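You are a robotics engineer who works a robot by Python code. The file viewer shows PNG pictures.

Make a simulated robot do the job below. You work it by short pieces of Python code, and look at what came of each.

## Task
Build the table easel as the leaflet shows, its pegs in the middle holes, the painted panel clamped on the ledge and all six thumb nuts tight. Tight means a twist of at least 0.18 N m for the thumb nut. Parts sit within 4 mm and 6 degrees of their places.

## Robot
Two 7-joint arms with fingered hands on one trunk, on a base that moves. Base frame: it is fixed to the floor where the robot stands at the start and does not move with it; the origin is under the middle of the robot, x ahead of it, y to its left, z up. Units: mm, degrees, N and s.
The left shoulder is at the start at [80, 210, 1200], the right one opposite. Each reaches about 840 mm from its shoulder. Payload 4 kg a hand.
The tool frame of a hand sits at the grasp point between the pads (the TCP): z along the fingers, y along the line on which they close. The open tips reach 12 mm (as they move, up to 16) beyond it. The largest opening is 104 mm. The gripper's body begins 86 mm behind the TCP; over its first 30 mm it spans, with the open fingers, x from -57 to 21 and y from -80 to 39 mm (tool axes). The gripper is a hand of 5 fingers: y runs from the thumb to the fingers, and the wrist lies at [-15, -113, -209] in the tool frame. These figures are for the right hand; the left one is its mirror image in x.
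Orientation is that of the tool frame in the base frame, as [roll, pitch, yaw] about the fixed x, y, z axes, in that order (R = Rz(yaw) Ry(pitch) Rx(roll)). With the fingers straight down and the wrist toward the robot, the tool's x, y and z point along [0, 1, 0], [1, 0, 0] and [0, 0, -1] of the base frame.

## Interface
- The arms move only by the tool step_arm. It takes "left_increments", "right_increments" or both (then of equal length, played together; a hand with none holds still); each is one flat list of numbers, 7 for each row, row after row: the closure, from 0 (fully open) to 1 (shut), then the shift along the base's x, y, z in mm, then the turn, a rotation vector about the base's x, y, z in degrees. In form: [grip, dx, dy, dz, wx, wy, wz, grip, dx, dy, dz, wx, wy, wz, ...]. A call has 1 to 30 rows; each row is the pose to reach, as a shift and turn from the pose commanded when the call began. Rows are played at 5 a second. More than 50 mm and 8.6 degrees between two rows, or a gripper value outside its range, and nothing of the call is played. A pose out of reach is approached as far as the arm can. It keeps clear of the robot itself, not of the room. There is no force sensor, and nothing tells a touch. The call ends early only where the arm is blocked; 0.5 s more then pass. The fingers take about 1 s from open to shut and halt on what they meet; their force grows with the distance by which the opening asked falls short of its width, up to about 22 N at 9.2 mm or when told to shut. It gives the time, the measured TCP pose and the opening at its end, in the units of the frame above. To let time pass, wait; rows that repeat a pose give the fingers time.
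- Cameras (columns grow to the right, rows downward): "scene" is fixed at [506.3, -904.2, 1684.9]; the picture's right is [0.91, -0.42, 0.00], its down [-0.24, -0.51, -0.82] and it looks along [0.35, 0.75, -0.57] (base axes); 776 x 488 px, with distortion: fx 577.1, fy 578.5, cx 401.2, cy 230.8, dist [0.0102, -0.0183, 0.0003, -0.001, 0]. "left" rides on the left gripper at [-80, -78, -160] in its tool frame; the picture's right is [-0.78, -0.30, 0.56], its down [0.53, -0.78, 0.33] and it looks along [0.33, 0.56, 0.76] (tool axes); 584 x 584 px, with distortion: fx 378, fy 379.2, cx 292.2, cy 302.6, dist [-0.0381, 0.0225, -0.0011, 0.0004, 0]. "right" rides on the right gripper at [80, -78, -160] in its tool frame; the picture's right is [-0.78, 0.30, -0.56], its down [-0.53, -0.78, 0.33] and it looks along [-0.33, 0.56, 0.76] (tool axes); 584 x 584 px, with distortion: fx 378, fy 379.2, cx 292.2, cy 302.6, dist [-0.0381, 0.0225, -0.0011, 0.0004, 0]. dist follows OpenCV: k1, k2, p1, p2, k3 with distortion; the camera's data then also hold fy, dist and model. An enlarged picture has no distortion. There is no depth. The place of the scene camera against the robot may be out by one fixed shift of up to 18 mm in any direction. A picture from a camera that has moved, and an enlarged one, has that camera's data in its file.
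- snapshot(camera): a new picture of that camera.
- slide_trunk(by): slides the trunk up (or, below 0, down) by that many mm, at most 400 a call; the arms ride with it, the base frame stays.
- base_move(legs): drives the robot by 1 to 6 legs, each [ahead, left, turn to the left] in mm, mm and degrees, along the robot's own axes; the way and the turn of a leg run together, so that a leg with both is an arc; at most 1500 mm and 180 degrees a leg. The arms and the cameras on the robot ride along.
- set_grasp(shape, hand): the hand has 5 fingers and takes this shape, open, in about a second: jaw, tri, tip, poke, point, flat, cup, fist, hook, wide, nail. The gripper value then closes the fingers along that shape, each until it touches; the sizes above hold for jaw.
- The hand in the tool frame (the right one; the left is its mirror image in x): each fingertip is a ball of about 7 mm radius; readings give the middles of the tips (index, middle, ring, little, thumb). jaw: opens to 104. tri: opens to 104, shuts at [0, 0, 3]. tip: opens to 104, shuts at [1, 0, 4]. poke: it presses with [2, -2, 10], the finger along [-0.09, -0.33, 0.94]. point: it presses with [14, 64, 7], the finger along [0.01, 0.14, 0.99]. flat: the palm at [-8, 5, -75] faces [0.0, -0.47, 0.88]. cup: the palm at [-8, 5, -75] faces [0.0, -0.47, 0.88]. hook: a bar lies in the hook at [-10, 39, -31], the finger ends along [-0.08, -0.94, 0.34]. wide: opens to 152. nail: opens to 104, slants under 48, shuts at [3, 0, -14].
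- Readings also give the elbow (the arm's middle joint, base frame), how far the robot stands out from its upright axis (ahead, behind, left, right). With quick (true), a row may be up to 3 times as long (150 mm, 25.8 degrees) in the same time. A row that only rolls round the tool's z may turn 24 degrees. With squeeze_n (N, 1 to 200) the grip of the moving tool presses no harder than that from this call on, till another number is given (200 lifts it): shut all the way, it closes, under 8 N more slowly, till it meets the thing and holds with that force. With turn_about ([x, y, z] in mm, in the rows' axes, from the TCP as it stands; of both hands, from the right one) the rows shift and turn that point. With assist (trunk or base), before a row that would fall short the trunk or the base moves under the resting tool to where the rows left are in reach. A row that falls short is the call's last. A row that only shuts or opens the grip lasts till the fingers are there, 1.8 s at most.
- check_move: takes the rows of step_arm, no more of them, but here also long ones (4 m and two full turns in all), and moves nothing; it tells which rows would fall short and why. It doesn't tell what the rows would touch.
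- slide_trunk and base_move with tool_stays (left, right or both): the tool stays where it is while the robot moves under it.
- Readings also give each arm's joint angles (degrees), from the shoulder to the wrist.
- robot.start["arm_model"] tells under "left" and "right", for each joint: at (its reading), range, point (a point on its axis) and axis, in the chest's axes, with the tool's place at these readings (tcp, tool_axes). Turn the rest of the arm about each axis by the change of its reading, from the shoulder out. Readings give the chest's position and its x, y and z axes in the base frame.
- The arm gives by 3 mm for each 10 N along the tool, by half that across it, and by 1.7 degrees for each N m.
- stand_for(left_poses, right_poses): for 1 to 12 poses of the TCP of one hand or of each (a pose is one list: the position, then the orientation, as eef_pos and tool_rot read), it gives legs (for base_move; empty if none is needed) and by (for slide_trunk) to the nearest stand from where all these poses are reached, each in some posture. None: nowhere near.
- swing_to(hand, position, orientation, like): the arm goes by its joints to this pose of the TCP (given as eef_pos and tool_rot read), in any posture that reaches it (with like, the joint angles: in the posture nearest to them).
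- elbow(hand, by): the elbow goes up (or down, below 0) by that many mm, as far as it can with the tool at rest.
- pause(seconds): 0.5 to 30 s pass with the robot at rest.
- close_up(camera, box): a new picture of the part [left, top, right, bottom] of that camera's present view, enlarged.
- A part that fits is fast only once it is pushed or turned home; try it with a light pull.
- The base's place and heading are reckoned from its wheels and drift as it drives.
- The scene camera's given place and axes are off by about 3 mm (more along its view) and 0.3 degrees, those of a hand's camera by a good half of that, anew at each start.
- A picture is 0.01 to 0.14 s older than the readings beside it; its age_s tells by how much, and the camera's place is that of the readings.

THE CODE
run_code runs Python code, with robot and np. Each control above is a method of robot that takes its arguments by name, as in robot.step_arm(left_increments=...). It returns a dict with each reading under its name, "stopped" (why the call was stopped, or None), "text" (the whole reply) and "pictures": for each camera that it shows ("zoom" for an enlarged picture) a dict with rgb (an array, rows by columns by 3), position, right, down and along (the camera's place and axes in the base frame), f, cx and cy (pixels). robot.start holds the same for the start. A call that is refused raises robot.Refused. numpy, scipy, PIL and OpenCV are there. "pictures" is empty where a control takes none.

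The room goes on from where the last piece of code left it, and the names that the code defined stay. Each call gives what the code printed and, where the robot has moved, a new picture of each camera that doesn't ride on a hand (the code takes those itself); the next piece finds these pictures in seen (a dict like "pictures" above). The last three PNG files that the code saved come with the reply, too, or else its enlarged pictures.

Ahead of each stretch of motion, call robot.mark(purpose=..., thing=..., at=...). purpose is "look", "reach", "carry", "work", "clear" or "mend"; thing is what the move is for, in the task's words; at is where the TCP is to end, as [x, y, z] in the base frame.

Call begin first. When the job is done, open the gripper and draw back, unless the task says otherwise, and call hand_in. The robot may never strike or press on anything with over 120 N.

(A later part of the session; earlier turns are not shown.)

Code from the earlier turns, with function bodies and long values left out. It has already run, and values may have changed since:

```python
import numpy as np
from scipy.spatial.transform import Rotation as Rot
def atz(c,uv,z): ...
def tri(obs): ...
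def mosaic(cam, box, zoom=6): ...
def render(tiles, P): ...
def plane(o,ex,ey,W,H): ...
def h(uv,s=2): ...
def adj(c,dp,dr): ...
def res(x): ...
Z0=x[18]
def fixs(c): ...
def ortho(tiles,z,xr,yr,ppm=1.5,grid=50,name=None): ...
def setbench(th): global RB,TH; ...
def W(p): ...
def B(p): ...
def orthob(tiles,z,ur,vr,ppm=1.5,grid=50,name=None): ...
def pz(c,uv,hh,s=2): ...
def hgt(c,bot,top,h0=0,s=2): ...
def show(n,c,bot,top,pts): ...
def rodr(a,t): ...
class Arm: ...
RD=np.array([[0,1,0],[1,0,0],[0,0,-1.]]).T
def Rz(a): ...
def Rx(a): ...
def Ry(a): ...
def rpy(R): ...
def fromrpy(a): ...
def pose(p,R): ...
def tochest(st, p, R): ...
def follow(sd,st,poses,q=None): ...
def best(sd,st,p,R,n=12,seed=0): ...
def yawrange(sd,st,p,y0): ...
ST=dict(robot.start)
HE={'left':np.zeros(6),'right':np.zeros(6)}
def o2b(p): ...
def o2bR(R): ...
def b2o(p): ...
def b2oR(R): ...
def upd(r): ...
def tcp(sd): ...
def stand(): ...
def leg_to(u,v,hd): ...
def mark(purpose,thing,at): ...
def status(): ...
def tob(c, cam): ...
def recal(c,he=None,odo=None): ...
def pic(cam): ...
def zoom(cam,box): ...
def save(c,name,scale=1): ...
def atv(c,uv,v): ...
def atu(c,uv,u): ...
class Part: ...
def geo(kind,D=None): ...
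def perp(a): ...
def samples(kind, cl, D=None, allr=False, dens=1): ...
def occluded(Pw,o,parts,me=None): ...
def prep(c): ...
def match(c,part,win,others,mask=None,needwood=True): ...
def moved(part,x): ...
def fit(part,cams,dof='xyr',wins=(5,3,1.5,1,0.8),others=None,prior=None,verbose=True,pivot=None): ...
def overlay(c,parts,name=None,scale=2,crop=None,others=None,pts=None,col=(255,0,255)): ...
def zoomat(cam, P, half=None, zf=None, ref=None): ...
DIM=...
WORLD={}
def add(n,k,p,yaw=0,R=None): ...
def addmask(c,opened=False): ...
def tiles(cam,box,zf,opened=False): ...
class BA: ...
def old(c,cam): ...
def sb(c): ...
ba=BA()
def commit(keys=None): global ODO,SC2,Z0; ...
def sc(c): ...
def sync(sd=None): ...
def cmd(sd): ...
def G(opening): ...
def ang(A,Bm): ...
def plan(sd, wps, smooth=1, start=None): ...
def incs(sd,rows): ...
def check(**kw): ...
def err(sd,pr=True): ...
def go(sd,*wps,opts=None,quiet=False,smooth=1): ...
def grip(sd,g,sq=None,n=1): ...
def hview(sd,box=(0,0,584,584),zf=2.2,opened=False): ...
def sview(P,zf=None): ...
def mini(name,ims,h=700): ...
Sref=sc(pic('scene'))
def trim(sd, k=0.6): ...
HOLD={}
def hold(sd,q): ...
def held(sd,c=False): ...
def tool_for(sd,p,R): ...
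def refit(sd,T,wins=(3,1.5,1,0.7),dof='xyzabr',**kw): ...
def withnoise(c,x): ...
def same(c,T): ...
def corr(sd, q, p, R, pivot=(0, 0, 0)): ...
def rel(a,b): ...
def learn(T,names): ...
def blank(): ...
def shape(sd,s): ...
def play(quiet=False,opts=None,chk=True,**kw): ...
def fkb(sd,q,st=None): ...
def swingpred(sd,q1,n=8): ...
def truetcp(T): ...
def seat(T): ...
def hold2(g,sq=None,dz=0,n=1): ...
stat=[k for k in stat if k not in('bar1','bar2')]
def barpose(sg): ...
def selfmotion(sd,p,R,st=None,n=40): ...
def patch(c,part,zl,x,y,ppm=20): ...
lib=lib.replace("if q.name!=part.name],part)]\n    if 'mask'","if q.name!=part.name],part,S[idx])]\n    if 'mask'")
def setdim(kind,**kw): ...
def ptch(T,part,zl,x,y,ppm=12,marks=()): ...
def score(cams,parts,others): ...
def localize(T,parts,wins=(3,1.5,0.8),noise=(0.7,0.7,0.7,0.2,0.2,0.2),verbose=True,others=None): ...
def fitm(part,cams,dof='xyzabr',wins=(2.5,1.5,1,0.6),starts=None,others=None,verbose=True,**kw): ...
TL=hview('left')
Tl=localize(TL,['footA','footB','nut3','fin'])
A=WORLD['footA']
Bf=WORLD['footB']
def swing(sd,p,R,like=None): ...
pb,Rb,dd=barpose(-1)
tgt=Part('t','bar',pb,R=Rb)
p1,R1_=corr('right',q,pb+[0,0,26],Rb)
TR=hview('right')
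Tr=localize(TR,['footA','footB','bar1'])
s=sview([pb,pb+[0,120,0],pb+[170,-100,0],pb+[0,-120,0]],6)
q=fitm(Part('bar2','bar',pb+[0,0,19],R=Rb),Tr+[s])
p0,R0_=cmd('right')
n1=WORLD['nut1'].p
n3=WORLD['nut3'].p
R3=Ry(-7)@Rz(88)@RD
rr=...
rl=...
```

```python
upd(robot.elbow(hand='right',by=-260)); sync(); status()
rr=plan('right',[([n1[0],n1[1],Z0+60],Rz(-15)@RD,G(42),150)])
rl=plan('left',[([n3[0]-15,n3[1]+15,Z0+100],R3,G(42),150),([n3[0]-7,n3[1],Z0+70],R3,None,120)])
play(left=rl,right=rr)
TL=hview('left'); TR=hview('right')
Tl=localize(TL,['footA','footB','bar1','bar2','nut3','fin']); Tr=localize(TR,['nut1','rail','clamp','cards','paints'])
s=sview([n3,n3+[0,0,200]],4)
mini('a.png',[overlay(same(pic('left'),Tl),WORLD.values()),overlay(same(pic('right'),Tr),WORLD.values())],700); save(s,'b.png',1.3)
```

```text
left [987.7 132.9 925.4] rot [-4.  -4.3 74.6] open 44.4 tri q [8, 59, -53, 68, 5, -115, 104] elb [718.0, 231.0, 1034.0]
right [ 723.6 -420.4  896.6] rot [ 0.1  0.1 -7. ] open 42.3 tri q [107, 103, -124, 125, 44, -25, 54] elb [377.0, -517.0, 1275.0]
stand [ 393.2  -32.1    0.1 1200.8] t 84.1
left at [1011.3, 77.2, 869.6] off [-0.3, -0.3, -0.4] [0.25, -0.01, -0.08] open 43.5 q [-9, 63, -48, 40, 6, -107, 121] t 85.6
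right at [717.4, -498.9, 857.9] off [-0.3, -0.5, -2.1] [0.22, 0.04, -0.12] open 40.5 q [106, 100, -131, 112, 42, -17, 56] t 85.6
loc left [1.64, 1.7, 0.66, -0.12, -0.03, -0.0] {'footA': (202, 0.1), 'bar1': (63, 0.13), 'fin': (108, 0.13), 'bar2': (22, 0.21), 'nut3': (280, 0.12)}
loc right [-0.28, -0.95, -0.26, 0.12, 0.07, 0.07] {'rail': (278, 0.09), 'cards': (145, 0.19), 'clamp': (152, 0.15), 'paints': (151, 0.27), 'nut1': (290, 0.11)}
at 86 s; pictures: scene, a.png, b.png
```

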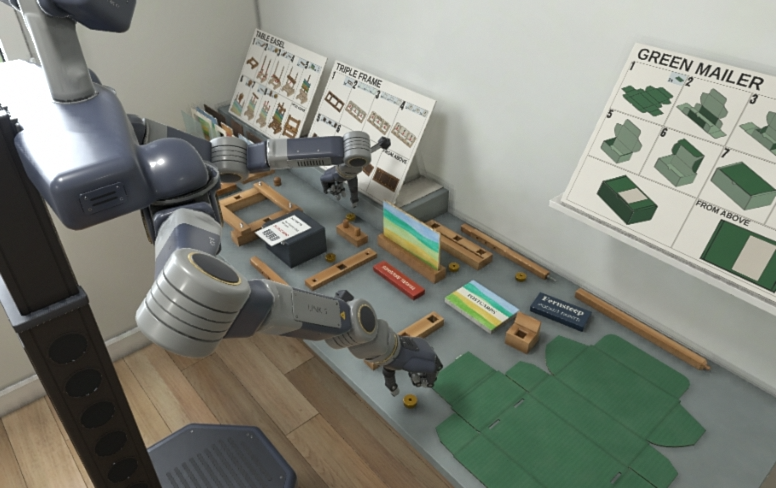

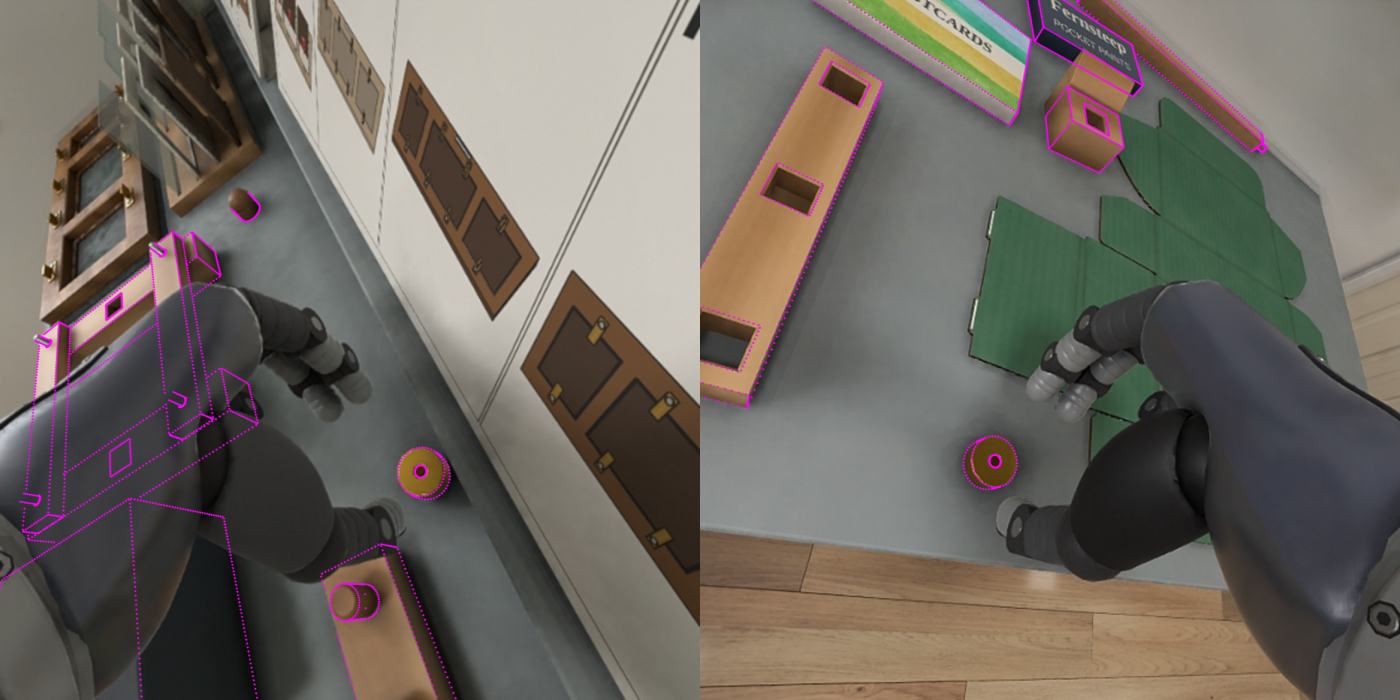

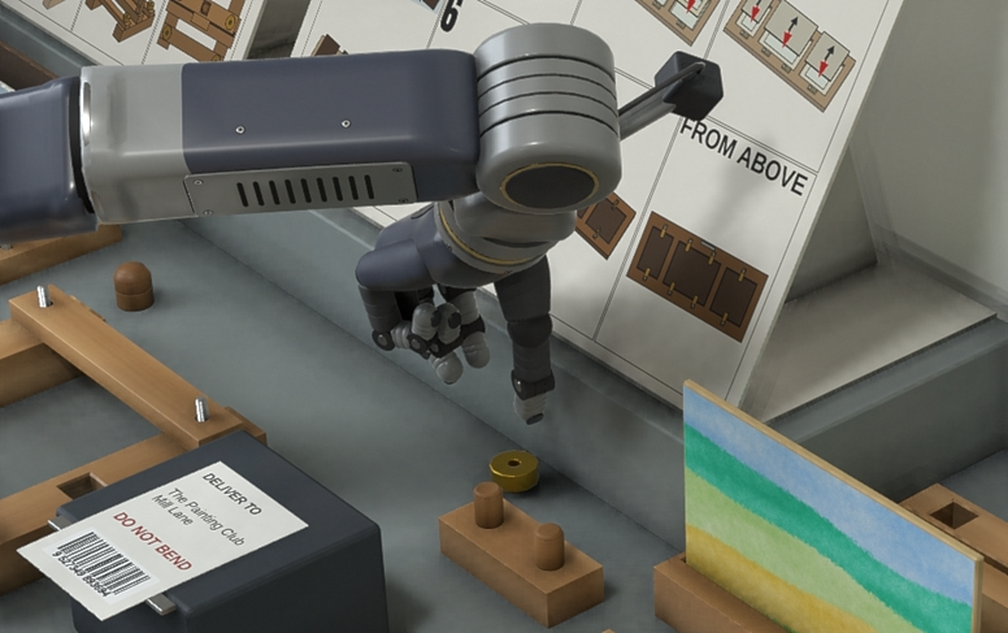

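```python
bl=atz(Sref,h([(607,317),(784,408)]),872); print(bl)
tl=atv(Sref,h([(672,121)]),bl[0,1]); tr=atv(Sref,h([(871,202)]),bl[1,1]); print(tl,tr)
seat(Tl); seat(Tr)
q3=fit(WORLD['nut3'],Tl,'xy',(2,1,0.7)); q1=fit(WORLD['nut1'],Tr,'xy',(2,1,0.7)); WORLD['nut3']=q3; WORLD['nut1']=q1
def nutgrasp(q,R,hh=12.3): return q.p+[0,0,hh-3.7]-R@[0,-1.5,3.7]
pl=nutgrasp(q3,R3); Rn=Rz(-15)@RD; pr=nutgrasp(q1,Rn); print(pl,pr)
cam=pl+R3@[-80,-78,-160]; d=tr[0]-bl[1]; nrm=np.cross(d,[0,1,0]); nrm/=np.linalg.norm(nrm); print('cam',cam,'dist to leaflet',(cam-bl[1])@nrm)
blank()
```

```text
[[1053.1  353.2  872. ]
 [1083.9  -23.3  872. ]]
[[1196.1  353.2 1141.2]] [[1234.1  -23.3 1120.6]]
seat left [-1.7  1.8 -1.1] [ 0.4 -0.1 -0.1]
seat right [-1.7 -0.3 -2.1] [ 0.3  0.1 -0.2]
nut3 p=[1018.54, 77.53, 799.95] yaw=0.00 zaxis=[0.0, 0.0] d [-0.01, 0.01, 0.0, 0.0, 0.0, 0.0] sd [0.02, 0.02] [(72, 0.13), (73, 0.13), (71, 0.13), (72, 0.14)]
nut1 p=[717.7, -498.4, 799.95] yaw=0.00 zaxis=[0.0, 0.0] d [-0.01, 0.0, 0.0, 0.0, 0.0, 0.0] sd [0.02, 0.02] [(71, 0.11), (74, 0.11), (72, 0.11), (74, 0.11)]
[1018.1   79.   812.2] [ 719.2 -498.8  812.3]
cam [1075.3   -1.7  980.4] dist to leaflet 63.45897491550603
at 86 s; pictures: z.png
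```

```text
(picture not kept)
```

```python
rr=plan('right',[(pr+[0,0,20],Rn,None,100),(pr,Rn,None,60)])
rl=plan('left',[(pl+[-3,0,25],R3,None,80),(pl,R3,None,60)])
play(left=rl,right=rr)
mini('a.png',[pic('left'),pic('right'),sview([n3,n3+[0,0,200]],4)],500)
```

```text
left at [1019.9, 76.8, 811.8] off [1.8, -2.2, -0.4] [-0.44, 0.21, -0.06] open 43.5 q [-13, 62, -46, 27, 6, -96, 123] t 87.1
right at [720.5, -499.1, 811.9] off [1.3, -0.3, -0.4] [-0.17, -0.26, -0.12] open 40.5 q [107, 89, -132, 107, 33, -19, 57] t 87.1
at 87 s; pictures: scene, a.png
```

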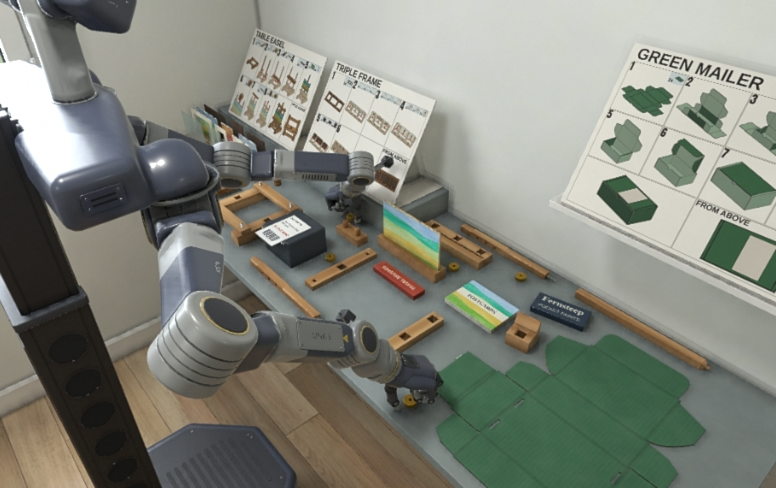

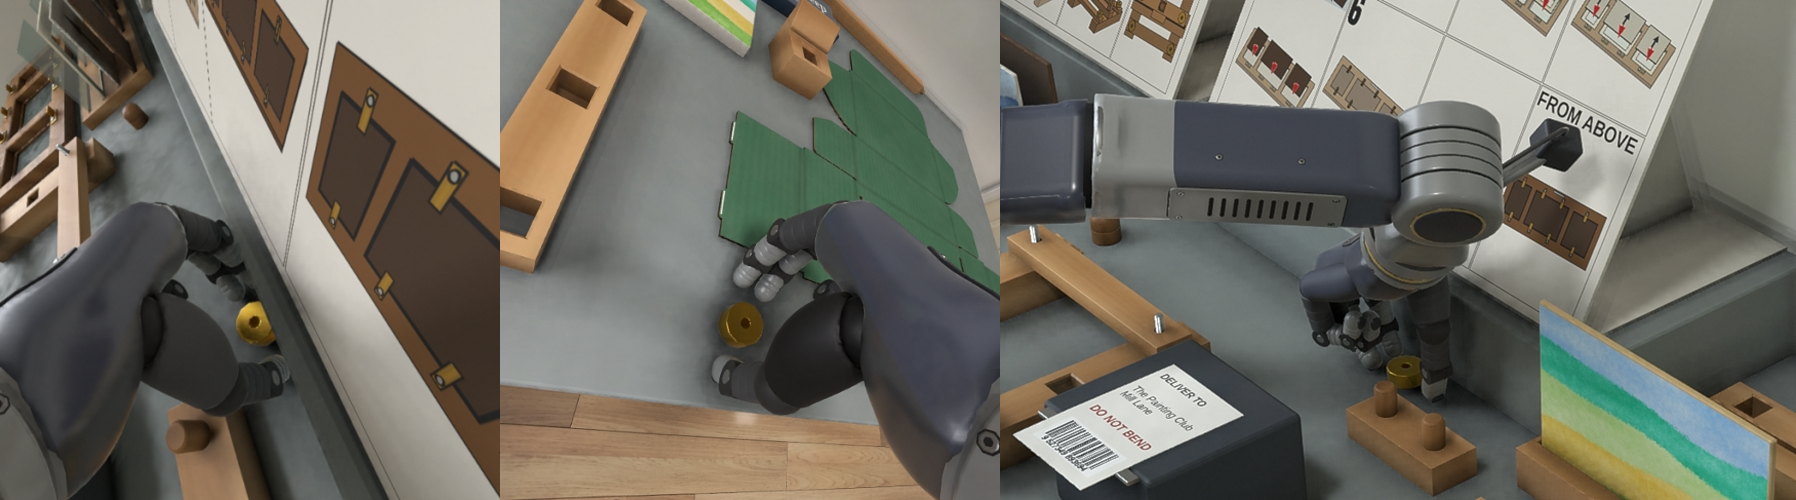

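```python
hold2(1.0,10); print(ST['left_fingertips'],ST['right_fingertips'])
def nutview(sd,zf=4):
    p,R=tcp(sd); c=pic(sd); return [addmask(zoomat(sd,[p+R@[0,-1,5]],zf=zf,ref=c))]
zl_=nutview('left'); zr_=nutview('right')
hold('left',fit(WORLD['nut3'],zl_,'xyzab',prior=[3,3,2,4,4,1])); hold('right',fit(WORLD['nut1'],zr_,'xyzab',prior=[3,3,2,4,4,1]))
mini('a.png',[overlay(zl_[0],[WORLD['nut3']]),overlay(zr_[0],[WORLD['nut1']])],700)
```

```text
left at [1020.0, 76.8, 811.9] off [1.9, -2.2, -0.3] [-0.44, 0.21, -0.06] open 19.1 q [-13, 62, -46, 27, 6, -96, 123] t 89.0
right at [720.3, -498.5, 811.8] off [1.1, 0.3, -0.5] [-0.17, -0.26, -0.12] open 16.2 q [107, 89, -132, 107, 33, -19, 57] t 89.0
[[-8.9, 13.8, 3.8], [8.6, 16.0, 4.1], [24.9, -6.4, -60.1], [35.9, -8.6, -65.8], [-0.5, -17.9, 2.4]] [[9.0, 14.7, 4.6], [-8.7, 15.1, 4.1], [-25.0, -6.6, -61.7], [-35.3, -7.9, -67.6], [0.2, -16.5, 1.9]]
nut3 p=[1018.13, 78.23, 795.26] yaw=-0.08 zaxis=[-6.1, -1.5] d [-0.41, 0.71, -4.69, 1.53, -6.09, 0.0] sd [0.47, 0.48, 0.88, 0.87, 1.04] [(47, 0.19)]
in hand [ 3.9  1.4 16.3] [-178.    -0.7  178.1]
nut1 p=[720.02, -498.33, 801.6] yaw=-0.04 zaxis=[2.2, 2.1] d [2.31, 0.07, 1.65, -2.09, 2.15, 0.0] sd [0.23, 0.34, 0.46, 0.54, 0.7] [(63, 0.08)]
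in hand [ 0.1 -0.3 10.2] [178.1  -2.4  74.9]
at 89 s; pictures: scene, a.png
```

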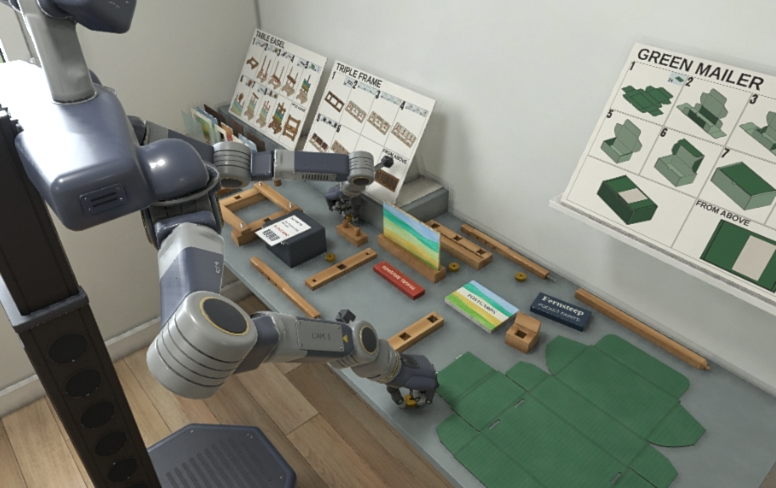

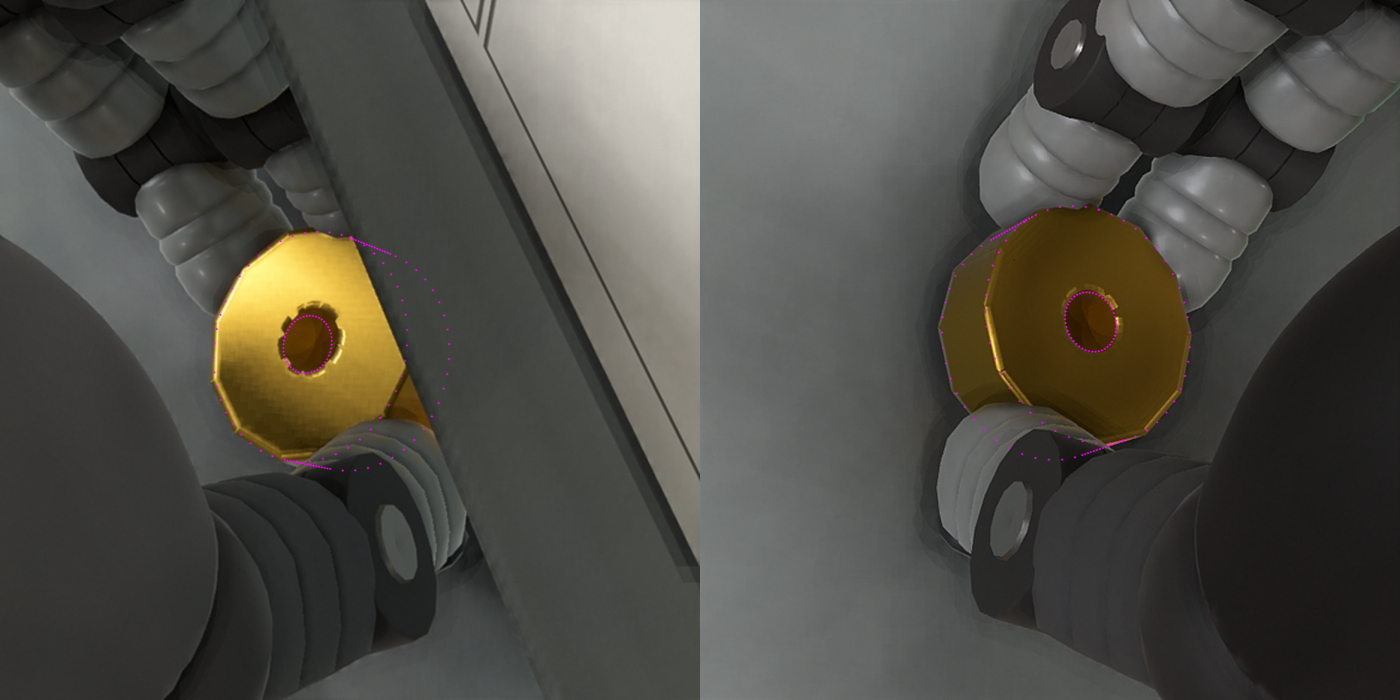

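```python
lib=lib.replace("cyl([0,0,d['H0']],Z,d['r'],d['H']-d['H0'],(0,1)); circ([0,0,d['H']],Z,d['rh'])","G['poly']=(d['r']+0.3,d['H0'],d['H']); circ([0,0,d['H']],Z,d['rh'])")
lib=lib.replace("    def ring(c,ax,r,visf,sil):","""    if 'poly' in G:
        r,z0,z1=G['poly']; t=np.arange(13)*np.pi/6; Vx=np.c_[r*np.cos(t),r*np.sin(t),0*t]
        fv=[(cl-Vx[k])@(Vx[k]+Vx[k+1])>0 for k in range(12)]
        for k in range(12):
            seg(Vx[k]+[0,0,z1],Vx[k+1]+[0,0,z1],3*dens,fv[k] or cl[2]>z1,False); seg(Vx[k]+[0,0,z0],Vx[k+1]+[0,0,z0],3*dens,fv[k] or cl[2]<z0,False)
            seg(Vx[k]+[0,0,z0],Vx[k]+[0,0,z1],4*dens,fv[k]!=fv[k-1],False)
    def ring(c,ax,r,visf,sil):""")
lib=lib.replace("G=geo(q.kind); bx=list(G['box'])","G=geo(q.kind); bx=list(G['box'])\n        if 'poly' in G and not(me is not None and q.name==me.name): bx.append((np.array([-11.5,-11.5,0]),np.array([11.5,11.5,13.5])))")
exec(lib)
for k in WORLD: 
    w=WORLD[k]; WORLD[k]=Part(w.name,w.kind,w.p,R=w.R)
def fitnut(q,cams,dof='xyr',prior=(3,3,1,3,3,15),wins=(3,1.5,0.8,0.5),others=()):
    cs=[]
    for a in(0,10,20):
        b=q.copy(); b.R=b.R@Rz(a); b=fit(b,cams,dof,wins,list(others),prior,False,pivot=[0,0,10]); cs.append((score(cams,[b],list(others)),b))
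    b=max(cs,key=lambda c:c[0])[1]
    return fit(b,cams,dof,(0.5,),list(others),prior,True,pivot=[0,0,10])
a=fitnut(Part('nut3','nut',q3.p),zl_); hold('left',a); b=fitnut(Part('nut1','nut',q1.p),zr_); hold('right',b)
fitnut(b,zr_,'xyzabr',wins=(1,0.5))
mini('a.png',[overlay(zl_[0],[a]),overlay(zr_[0],[b])],500)
def stud(n): return WORLD['foot'+n[0]].w([74.2*(1 if n[1]=='R' else -1),0,DIM['foot']['H']+DIM['foot']['T']])
for n in('AR','AF','BR','BF'): print(n,stud(n))
st=stand()
for n in ('AR','AF'): print(n,yawrange('left',st,stud(n),0))
for n in ('BR','BF'): print(n,yawrange('right',st,stud(n),50))
```

```text
nut3 p=[1019.22, 75.5, 799.95] yaw=-8.44 zaxis=[0.0, 0.0] d [0.02, -0.03, 0.0, 0.0, 0.0, -0.26] sd [0.06, 0.06, 1.68] [(37, 0.16)]
in hand [ 2.2 -1.3 11.8] [ 179.4   -6.8 -173.6]
nut1 p=[721.16, -498.81, 799.95] yaw=26.05 zaxis=[0.0, 0.0] d [0.02, -0.0, 0.0, 0.0, 0.0, 0.07] sd [0.04, 0.04, 1.19] [(71, 0.11)]
in hand [-0.1  0.9 11.8] [-179.7   -0.2   48.8]
nut1 p=[720.22, -498.26, 801.66] yaw=34.88 zaxis=[1.3, 2.0] d [-0.14, 0.19, 0.33, -0.04, 0.42, -1.01] sd [0.13, 0.24, 0.38, 0.45, 0.56, 1.02] [(71, 0.05)]
AR [896.6 346.9 854.8]
AF [748.2 346.5 854.8]
BR [897.7 185.7 854.8]
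BF [749.3 186.1 854.8]
AR [-160, 200]
AF [-120, 240]
BR [-30, 110]
BF [-70, 170]
at 89 s; pictures: a.png
```

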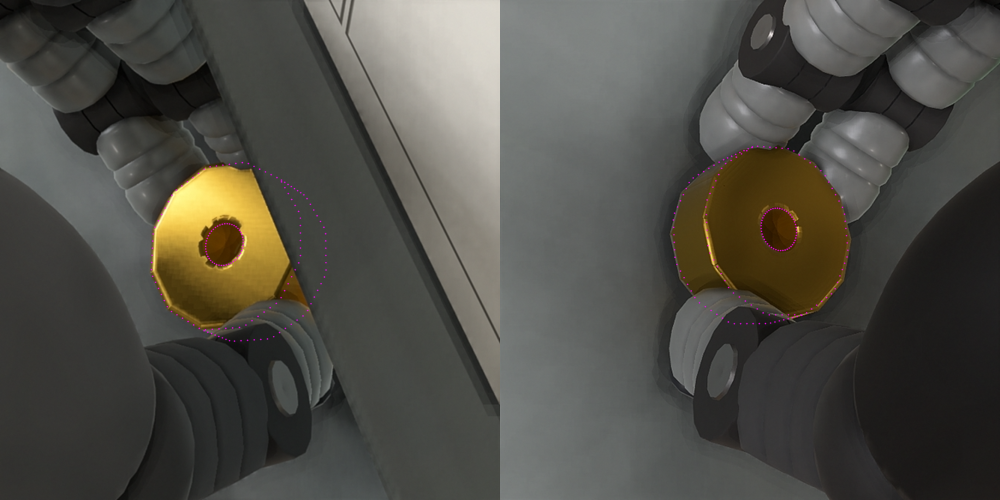

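```python
pl0,Rl0=cmd('left'); pr0,Rr0=cmd('right'); sAR=stud('AR')
Rl1=Rz(90)@RD; p1=sAR+[0,0,12+9]
mark('carry','thumb nut',sAR+[0,0,12])
rl=plan('left',[(pl0+[-5,0,40],None,None,100),([985,130,925],None,None,200),(p1+[10,-20,45],Rl1,None,200),(p1,Rl1,None,100)])
rr=plan('right',[(pr0+[5,0,60],None,None,120),([840,-330,950],Rz(20)@RD,None,220),([800,-90,960],Rz(65)@RD,None,220)])
play(left=rl,right=rr)
zl_=nutview('left'); a=fitnut(held('left'),zl_,'xyzabr',prior=(2,2,1,4,4,15)); hold('left',a)
zr_=nutview('right'); b=fitnut(held('right'),zr_,'xyzabr',prior=(2,2,1,4,4,15)); hold('right',b)
FR=['footA','footB','bar1','bar2']
TL=hview('left'); Tl=localize(TL,FR); s=sview([sAR],6)
mini('a.png',[overlay(same(pic('left'),Tl),[WORLD[n] for n in FR]),overlay(zl_[0],[a]),pic('right')],600); overlay(s,[a,WORLD['footA']],'b.png',1)
```

```text
right hand would fall short: row 4 (row 4: the arm would meet the robot's body; short by 22.0 mm and 3.0 degrees; another posture of the arm reaches the last pose; with assist the robot looks for a place from which the rows are in reach)
left fingertips at the last pose, as now bent (base frame): [[759.0, 599.0, 872.0], [742.0, 596.0, 872.0], [733.0, 570.0, 937.0], [723.0, 566.0, 943.0], [760.0, 566.0, 875.0]]
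right fingertips at the last pose, as now bent (base frame): [[781.0, 156.0, 957.0], [799.0, 153.0, 957.0], [811.0, 129.0, 1023.0], [822.0, 126.0, 1028.0], [785.0, 123.0, 958.0]]
Traceback (most recent call last):
  File "code59", line 7, in <module>
    play(left=rl,right=rr)
    ~~~~^^^^^^^^^^^^^^^^^^
  File "code30", line 8, in play
    if 'every row is in reach' not in t: print(t); raise RuntimeError('not in reach; nothing moved')
                                                   ^^^^^^^^^^^^^^^^^^^^^^^^^^^^^^^^^^^^^^^^^^^^^^^^^
RuntimeError: not in reach; nothing moved
at 89 s; pictures: scene
```

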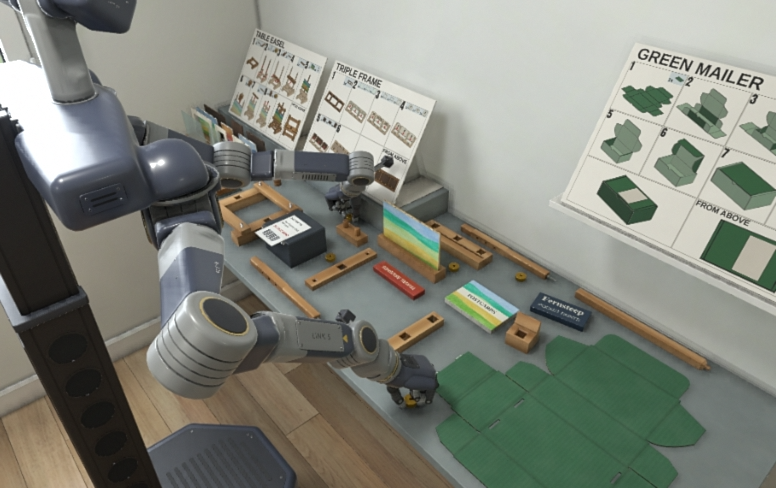

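```python
rr=plan('right',[(pr0+[8,3,22],None,None,100),([820,-450,870],Rz(0)@RD,None,200),([860,-300,920],Rz(25)@RD,None,220),([810,-80,950],Rz(65)@RD,None,220)])
play(left=rl,right=rr)
zl_=nutview('left'); a=fitnut(held('left'),zl_,'xyzabr',prior=(2,2,1,4,4,15)); hold('left',a)
zr_=nutview('right'); b=fitnut(held('right'),zr_,'xyzabr',prior=(2,2,1,4,4,15)); hold('right',b)
FR=['footA','footB','bar1','bar2']
TL=hview('left'); Tl=localize(TL,FR); s=sview([sAR],6)
mini('a.png',[overlay(same(pic('left'),Tl),[WORLD[n] for n in FR]),overlay(zl_[0],[a]),pic('right')],600); overlay(s,[a,WORLD['footA']],'b.png',1);
```

```text
right hand would fall short: row 5 (row 5: the arm would meet the robot's body; short by 36.0 mm and 6.0 degrees; another posture of the arm reaches the last pose; with assist the robot looks for a place from which the rows are in reach)
left fingertips at the last pose, as now bent (base frame): [[759.0, 599.0, 872.0], [742.0, 596.0, 872.0], [733.0, 570.0, 937.0], [723.0, 566.0, 943.0], [760.0, 566.0, 875.0]]
right fingertips at the last pose, as now bent (base frame): [[788.0, 168.0, 947.0], [805.0, 166.0, 947.0], [818.0, 141.0, 1013.0], [828.0, 139.0, 1018.0], [792.0, 135.0, 948.0]]
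Traceback (most recent call last):
  File "code60", line 3, in <module>
    play(left=rl,right=rr)
    ~~~~^^^^^^^^^^^^^^^^^^
  File "code30", line 8, in play
    if 'every row is in reach' not in t: print(t); raise RuntimeError('not in reach; nothing moved')
                                                   ^^^^^^^^^^^^^^^^^^^^^^^^^^^^^^^^^^^^^^^^^^^^^^^^^
RuntimeError: not in reach; nothing moved
at 89 s; pictures: scene
```

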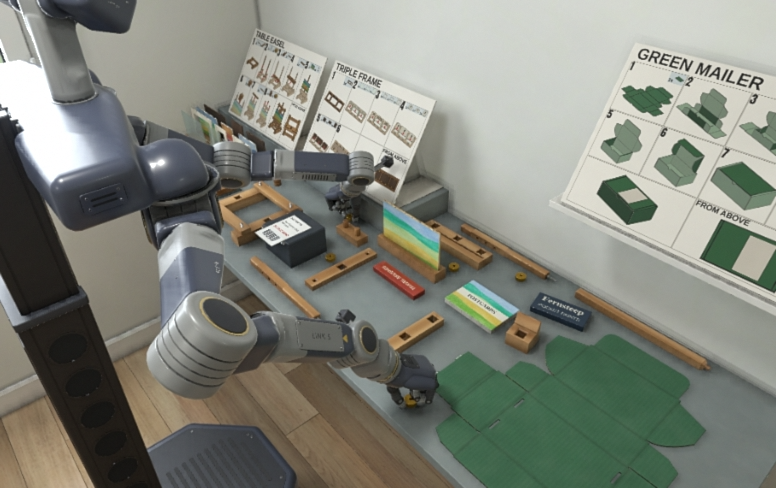

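```python
def probe(sd,wps):
    rows=plan(sd,wps); n=len(rows); st=int(np.ceil(n/30)); t=robot.check_move(**{sd+'_increments':incs(sd,rows[::-1][::st][::-1])})['text'].split('\n')[0]; print(n,t[:200]); return 'every row' in t
probe('right',[(pr0+[8,3,22],None,None,100),([820,-470,850],None,None,200)])
probe('right',[(pr0+[8,3,22],None,None,100),([820,-450,870],None,None,200),([900,-380,900],None,None,200)])
probe('right',[(pr0+[8,3,22],None,None,100),([820,-450,870],Rz(-30)@RD,None,200),([900,-380,900],None,None,200)])
probe('right',[(pr0+[8,3,22],None,None,100),([760,-470,850],None,None,200)])
blank()
```

```text
5 every row is in reach
8 every row is in reach
8 every row is in reach
4 every row is in reach
at 89 s; pictures: scene, z.png
```

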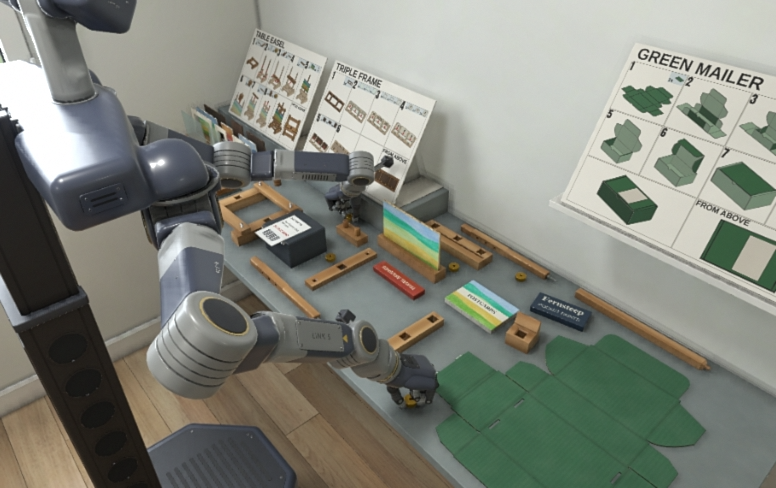

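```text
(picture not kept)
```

```python
rr=plan('right',[(pr0+[8,3,22],None,None,100),([820,-450,870],None,None,200),([900,-330,910],None,None,200)])
play(left=rl,right=rr)
upd(robot.elbow(hand='right',by=-150)); sync('right'); status()
zl_=nutview('left'); a=fitnut(held('left'),zl_,'xyzabr',prior=(2,2,1,4,4,15)); hold('left',a)
zr_=nutview('right'); b=fitnut(held('right'),zr_,'xyzabr',prior=(2,2,1,4,4,15)); hold('right',b)
FR=['footA','footB','bar1','bar2']
TL=hview('left'); Tl=localize(TL,FR); s=sview([sAR],6)
mini('a.png',[overlay(same(pic('left'),Tl),[WORLD[n] for n in FR]),overlay(zl_[0],[a]),overlay(zr_[0],[b])],600); overlay(s,[a,WORLD['footA']],'b.png',1);
```

```text
left at [900.2, 343.6, 877.5] off [3.6, -3.2, 1.7] [-0.5, 0.1, 0.08] open 19.3 q [49, 80, -101, 82, 51, -100, 126] t 93.4
right at [904.5, -331.3, 911.9] off [4.5, -1.3, 1.9] [-0.17, -0.26, -0.12] open 15.7 q [64, 94, -110, 106, 49, -54, 76] t 93.4
left [899.7 343.1 876.4] rot [-0.3  0.5 90.1] open 19.3 tri q [49, 80, -101, 82, 51, -100, 126] elb [652.0, 417.0, 1150.0]
right [ 904.4 -331.6  911.9] rot [ -0.1  -0.3 -15.1] open 15.7 tri q [69, 68, -90, 106, 38, -73, 55] elb [559.0, -504.0, 1085.0]
stand [ 393.2  -32.1    0.1 1199.2] t 94.9
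nut3 p=[898.4, 342.31, 865.59] yaw=-6.73 zaxis=[2.2, 3.0] d [0.09, -0.06, 0.17, -0.06, -0.07, 0.01] sd [0.21, 0.21, 0.42, 0.67, 0.53, 1.15] [(58, 0.05)]
in hand [ 1.3 -0.7 10.8] [ 177.3   -1.8 -173.2]
nut1 p=[902.45, -331.87, 900.1] yaw=9.42 zaxis=[1.0, 1.1] d [0.02, -0.08, -0.13, -0.28, -0.21, -0.14] sd [0.15, 0.26, 0.41, 0.44, 0.6, 1.16] [(68, 0.05)]
in hand [-0.8 -1.9 11.8] [179.3  -1.4  65.5]
loc left [1.2, 2.12, 0.63, -0.08, -0.0, -0.01] {'footA': (170, 0.03), 'bar1': (145, 0.1), 'bar2': (99, 0.15)}
at 95 s; pictures: scene, a.png, b.png
```

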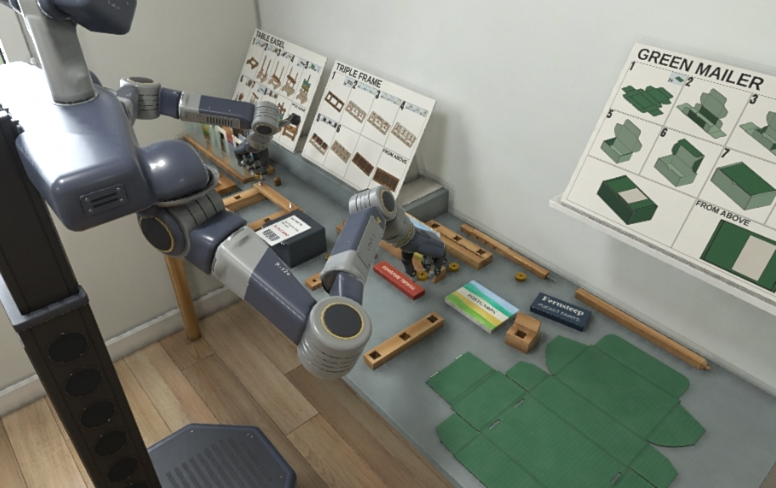

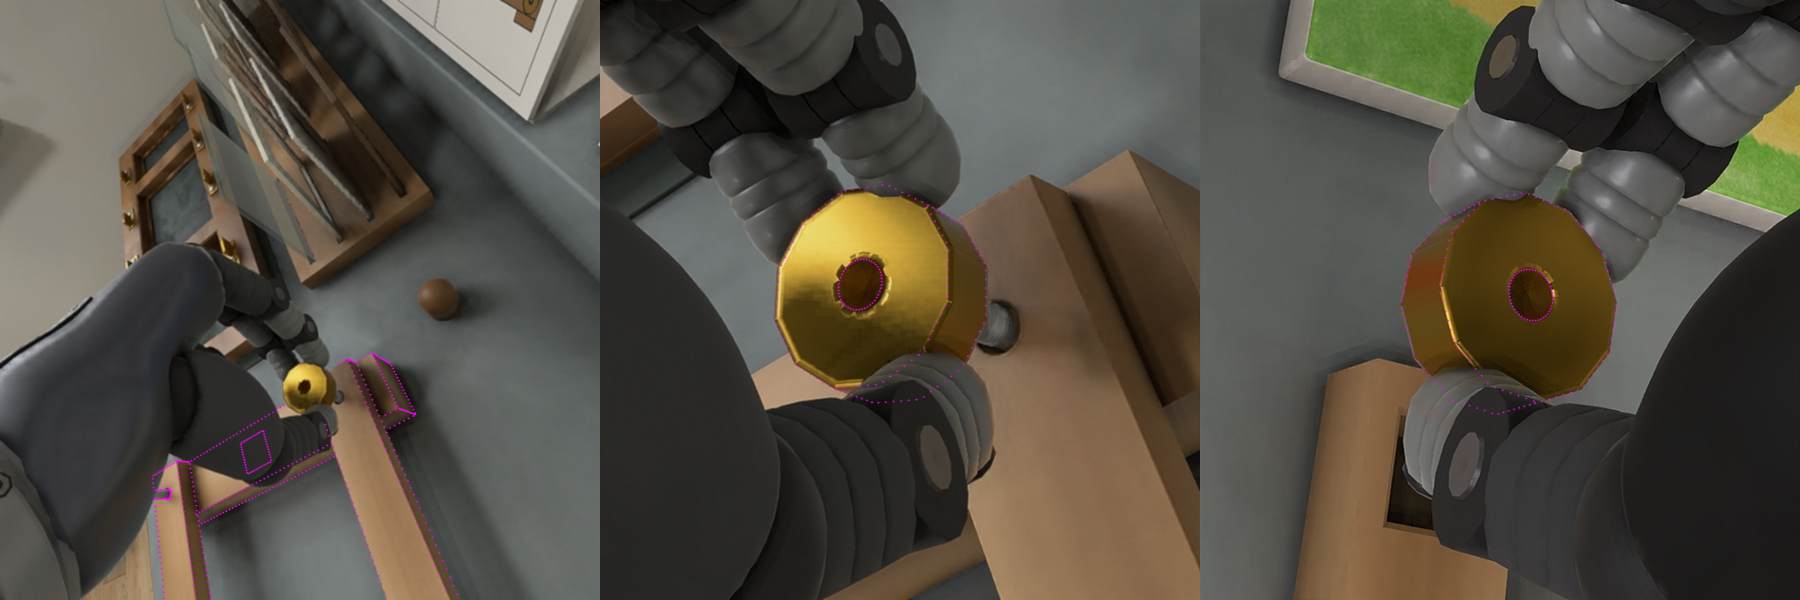

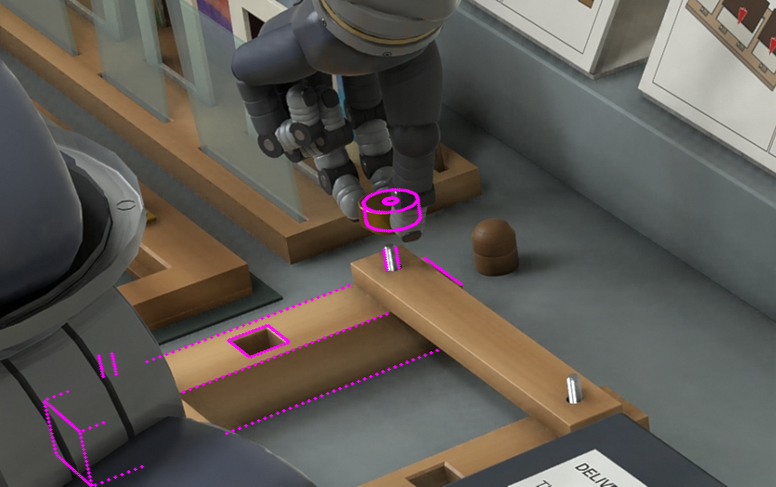

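```python
def nutmeas(sd,names,guess=None,extra=()):
    T=hview(sd); Tl=localize(T,names); z=[same(c,Tl) for c in nutview(sd)]
    p,R=truetcp(Tl); p=o2b(p); R=o2bR(R); n,k,pr,Rr=HOLD[sd]
    q=fitnut(Part(n,k,p+R@pr,R=R@Rr),z+list(extra),'xyzabr',prior=(2,2,0.7,3,3,15),wins=(2,1,0.6))
    HOLD[sd]=(n,k,(q.p-p)@R,R.T@q.R); WORLD[n]=q; print('  in hand',HOLD[sd][2].round(1),'tcp',p.round(1))
    return q,Tl,z
def level(q): 
    zz=q.R[:,2]; ax=np.cross(zz,[0,0,1]); s=np.linalg.norm(ax); return Rot.from_rotvec(ax/(s+1e-12)*np.arcsin(s)).as_matrix()@q.R
q,Tl,z=nutmeas('left',FR); print(q.p-sAR)
p1,R1_=corr('left',q,sAR+[0,0,1.5],level(q))
go('left',(p1,R1_,None,25,8),smooth=0)
q,Tl,z=nutmeas('left',FR); print(q.p-sAR); s=sview([sAR],6)
mini('a.png',[overlay(z[0],[q,WORLD['footA']]),overlay(s,[q,WORLD['footA']],crop=(450,200,1150,750))],600)
```

```text
loc left [1.2, 2.12, 0.63, -0.08, -0.0, -0.01] {'footA': (171, 0.04), 'bar1': (145, 0.1), 'bar2': (99, 0.16)}
nut3 p=[897.24, 344.64, 865.05] yaw=22.81 zaxis=[2.1, 2.9] d [-0.05, 0.05, -0.05, -0.18, 0.17, 0.53] sd [0.2, 0.19, 0.38, 0.65, 0.54, 1.15] [(60, 0.05)]
  in hand [ 1.2 -0.7 10.8] tcp [898.5 345.5 875.8]
[ 0.7 -2.2 10.3]
left at [896.6, 347.2, 866.7] off [1.1, -1.3, -0.4] [-0.56, 0.13, 0.01] open 18.3 q [49, 78, -103, 84, 48, -99, 129] t 96.0
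loc left [0.92, 2.97, 1.03, -0.19, -0.13, -0.0] {'footA': (184, 0.07), 'bar1': (153, 0.1), 'bar2': (64, 0.16)}
nut3 p=[894.14, 348.67, 854.56] yaw=24.82 zaxis=[3.4, 1.5] d [-0.01, -0.04, 0.04, -0.1, -0.07, -0.69] sd [0.19, 0.22, 0.41, 0.61, 0.57, 1.18] [(59, 0.09)]
  in hand [ 2.4 -2.5 11.1] tcp [896.1 350.7 865.9]
[-2.4  1.8 -0.2]
at 96 s; pictures: scene, a.png
```

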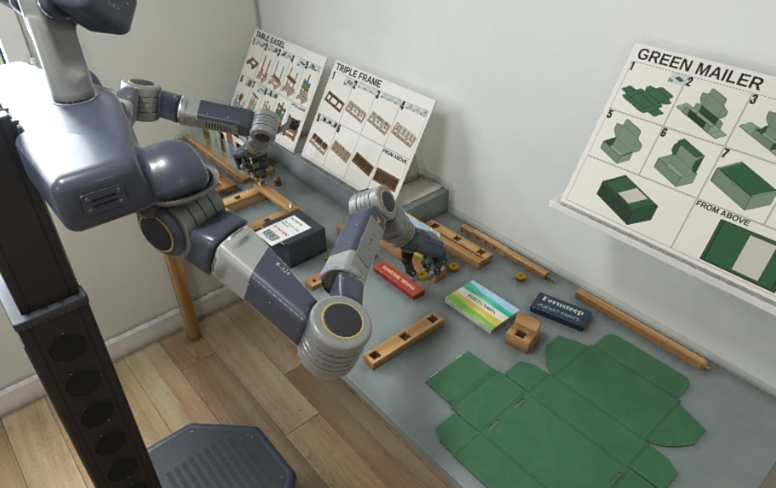

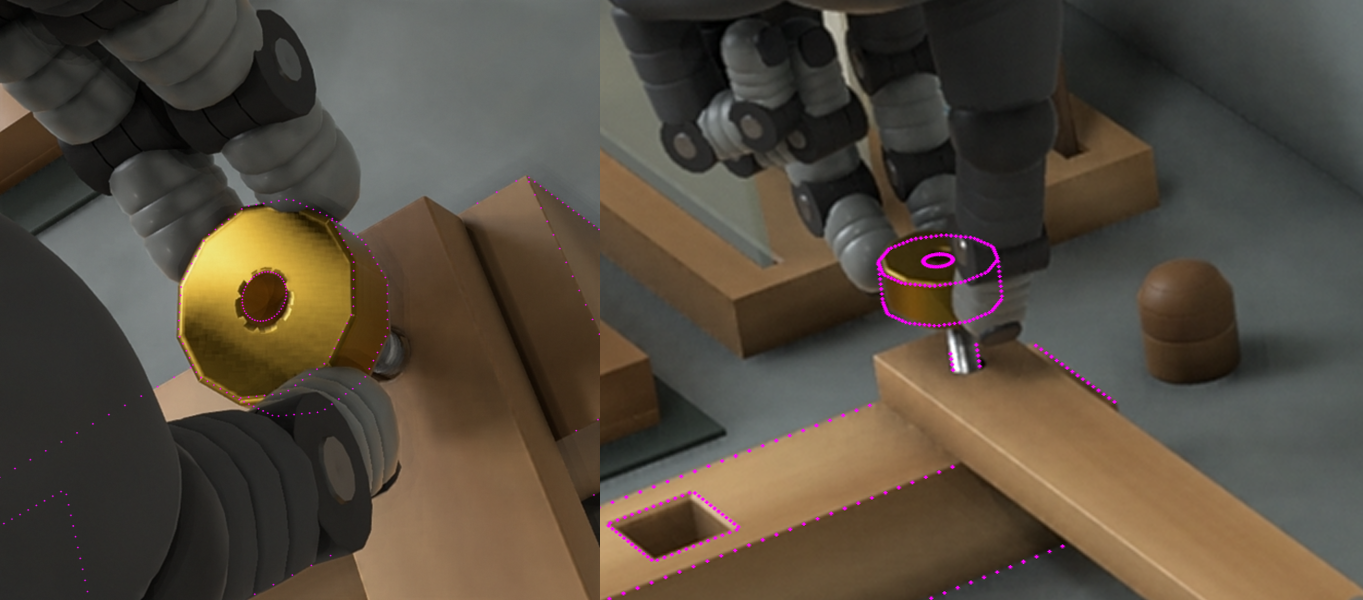

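```python
q,Tl,z=nutmeas('left',FR,extra=[s]); print(q.p-sAR)
p0,R0_=cmd('left'); d=sAR-q.p
play(left=[(p0+[d[0]*.5,d[1]*.5,1],R0_,1.0),(p0+[d[0],d[1],1],R0_,1.0),(p0+[d[0],d[1],1],R0_,1.0)])
s=sview([sAR],6); q,Tl,z=nutmeas('left',FR,extra=[s]); print(q.p-sAR,ST['left_fingertips']); blank()
```

```text
loc left [0.93, 2.93, 1.05, -0.2, -0.13, 0.0] {'footA': (184, 0.06), 'bar1': (149, 0.1), 'bar2': (66, 0.16)}
nut3 p=[894.98, 348.37, 855.77] yaw=23.42 zaxis=[0.4, -1.5] d [-0.01, -0.02, 0.04, 0.05, -0.14, 0.44] sd [0.04, 0.06, 0.07, 0.39, 0.37, 1.03] [(57, 0.07), (56, 0.3)]
  in hand [ 1.5 -2.8  9.9] tcp [896.1 350.7 865.9]
[-1.6  1.5  1. ]
left at [898.3, 344.3, 868.4] off [1.2, -2.7, 0.3] [-0.56, 0.13, 0.01] open 18.3 q [49, 78, -103, 83, 48, -99, 129] t 96.7
loc left [2.05, 1.77, 0.7, 0.02, 0.01, 0.06] {'footA': (178, 0.06), 'bar1': (156, 0.09), 'bar2': (66, 0.16)}
nut3 p=[895.95, 346.55, 857.17] yaw=23.93 zaxis=[1.3, -2.8] d [0.04, 0.08, -0.08, -0.05, 0.21, 1.04] sd [0.04, 0.06, 0.07, 0.37, 0.38, 1.04] [(60, 0.13), (59, 0.26)]
  in hand [ 0.7 -0.  10.5] tcp [896.3 346.1 867.7]
[-0.6 -0.3  2.4] [[-8.8, 13.3, 3.5], [8.6, 14.9, 2.9], [25.5, -5.0, -64.6], [37.1, -6.1, -70.0], [-1.1, -17.9, 3.3]]
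at 97 s; pictures: scene, z.png
```

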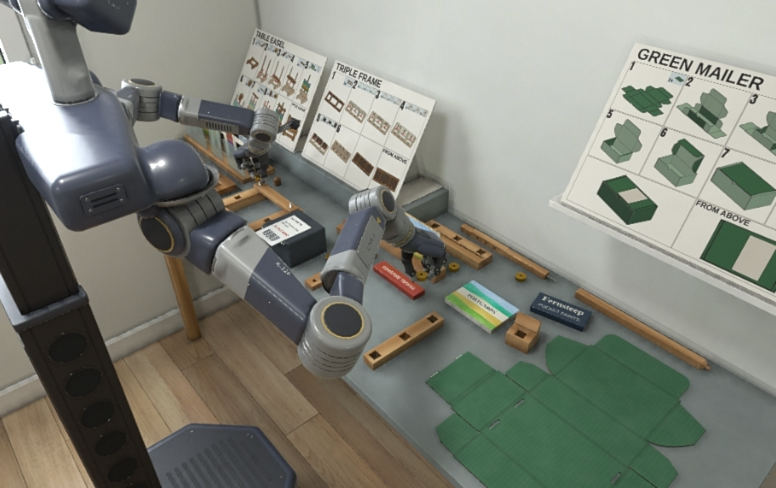

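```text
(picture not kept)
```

```python
for cams,ks in ba.views[1:]+[(Tl,0)]:
    c=cams[0]; print(c['cam'],(c['tR'].T@(c['rawp']-c['tp'])).round(2).tolist(),Rot.from_matrix(c['tR'].T@c['rawR'].T).as_euler('xyz',degrees=True).round(2).tolist())
```

```text
left [-78.4, -77.26, -158.93] [23.68, -33.8, -159.1]
right [77.94, -80.35, -160.96] [23.58, 33.94, 159.22]
left [-77.66, -77.39, -161.46] [23.55, -33.81, -159.09]
right [80.41, -79.66, -160.29] [23.69, 33.94, 159.11]
right [81.78, -79.34, -161.23] [23.5, 33.93, 159.01]
right [81.97, -76.57, -162.04] [23.64, 33.85, 159.17]
left [-79.1, -78.14, -159.85] [23.67, -33.82, -159.12]
right [81.71, -78.59, -160.95] [23.74, 33.9, 159.23]
left [-78.65, -76.14, -160.0] [23.65, -33.74, -159.22]
right [81.06, -78.78, -161.02] [23.7, 33.7, 159.13]
left [-80.07, -77.14, -159.9] [23.67, -33.87, -159.24]
right [82.13, -77.02, -160.03] [23.52, 33.83, 159.09]
left [-78.41, -75.69, -159.73] [23.54, -33.83, -159.11]
left [-81.71, -74.92, -161.38] [23.65, -33.85, -159.32]
at 97 s; pictures: none, as the robot has not moved
```

```python
lib6=r'''
ONOM={'left':np.array([-80,-78,-160.]),'right':np.array([80,-78,-160.])}
MNOM={'left':fromrpy([23.63,-33.84,-159.17]),'right':fromrpy([23.63,33.84,159.17])}
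def truetcp(T):
    c=T[0]; sd=c['cam']; x=c.get('x',np.zeros(6)); tR=c['tR']
    R=tR@Rot.from_rotvec(np.radians(x[3:])).as_matrix()@tR.T@c['rawR'].T@MNOM[sd].T
    p=c['rawp']+tR@(HE[sd][:3]+x[:3])-R@(ONOM[sd]+HE[sd][:3])
    return p,R
def ttcp(T): p,R=truetcp(T); return o2b(p),o2bR(R)
def hold(sd,q,T=None):
    p,R=tcp(sd) if T is None else ttcp(T); HOLD[sd]=(q.name,q.kind,(q.p-p)@R,R.T@q.R); WORLD[q.name]=q
    print('  in hand',HOLD[sd][2].round(2).tolist(),Rot.from_matrix(HOLD[sd][3]).as_euler('xyz',degrees=True).round(1).tolist(),'tcp',p.round(1).tolist(),'cmd off',(p-cmd(sd)[0]).round(1).tolist())
def held(sd,T=None):
    n,k,pr,Rr=HOLD[sd]; p,R=cmd(sd) if T is None else ttcp(T); q=Part(n,k,p+R@pr,R=R@Rr); WORLD[n]=q; return q
def refit(sd,T,extra=(),**kw):
    q=fitm(held(sd,T),list(T)+list(extra),**kw); hold(sd,q,T); return q
def nutmeas(sd,names,extra=()):
    T=hview(sd); Tl=localize(T,names,noise=(1.5,1.5,1.5,.15,.15,.15)); z=[same(c,Tl) for c in nutview(sd)]
    q=fitnut(held(sd,Tl),z+list(extra),'xyzabr',prior=(2,2,0.7,3,3,15),wins=(2,1,0.6)); hold(sd,q,Tl)
    return q,Tl,z
'''
exec(lib6)
NOISE=(1.0,1.0,1.0,0.12,0.12,0.12)
for k in ba.X:
    if k[0]=='v': ba.P[k]=np.array(NOISE)
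hold('left',q,Tl)
p0,R0_=cmd('left'); d=sAR-q.p
mark('work','thumb nut',p0-[0,0,6])
play(left=[(p0+[d[0],d[1],-1],R0_,1.0),(p0+[d[0],d[1],-3],R0_,1.0),(p0+[d[0],d[1],-5],R0_,1.0),(p0+[d[0],d[1],-6],R0_,1.0)])
s=sview([sAR],6); q,Tl,z=nutmeas('left',FR,extra=[s]); print(q.p-sAR,ST['left_fingertips'])
mini('a.png',[overlay(z[0],[q,WORLD['footA']]),overlay(s,[q,WORLD['footA']],crop=(450,200,1150,750))],600)
```

```text
in hand [2.24, -2.95, 11.93] [-178.2, -2.8, 156.2] tcp [897.8, 349.0, 869.3] cmd off [0.7, 2.0, 1.2]
left at [898.7, 344.5, 864.4] off [0.9, -2.8, 2.3] [-0.56, 0.13, 0.01] open 18.3 q [48, 79, -104, 83, 48, -98, 130] t 97.9
loc left [-0.19, 2.82, 0.68, 0.01, -0.01, 0.03] {'footA': (179, 0.05), 'bar1': (122, 0.07), 'bar2': (33, 0.1)}
nut3 p=[897.3, 347.27, 850.67] yaw=23.49 zaxis=[-0.1, -1.8] d [-0.0, -0.01, 0.03, -0.11, -0.2, 0.12] sd [0.04, 0.06, 0.07, 0.38, 0.36, 1.01] [(62, 0.09), (57, 0.35)]
  in hand [1.84, -2.76, 12.0] [-179.7, -1.9, 156.6] tcp [898.7, 349.6, 862.8] cmd off [1.0, 2.3, 0.7]
[ 0.7  0.4 -4.1] [[-8.8, 13.3, 3.5], [8.6, 14.9, 2.9], [25.5, -5.0, -64.6], [37.1, -6.1, -70.0], [-1.1, -17.9, 3.3]]
at 98 s; pictures: scene, a.png
```

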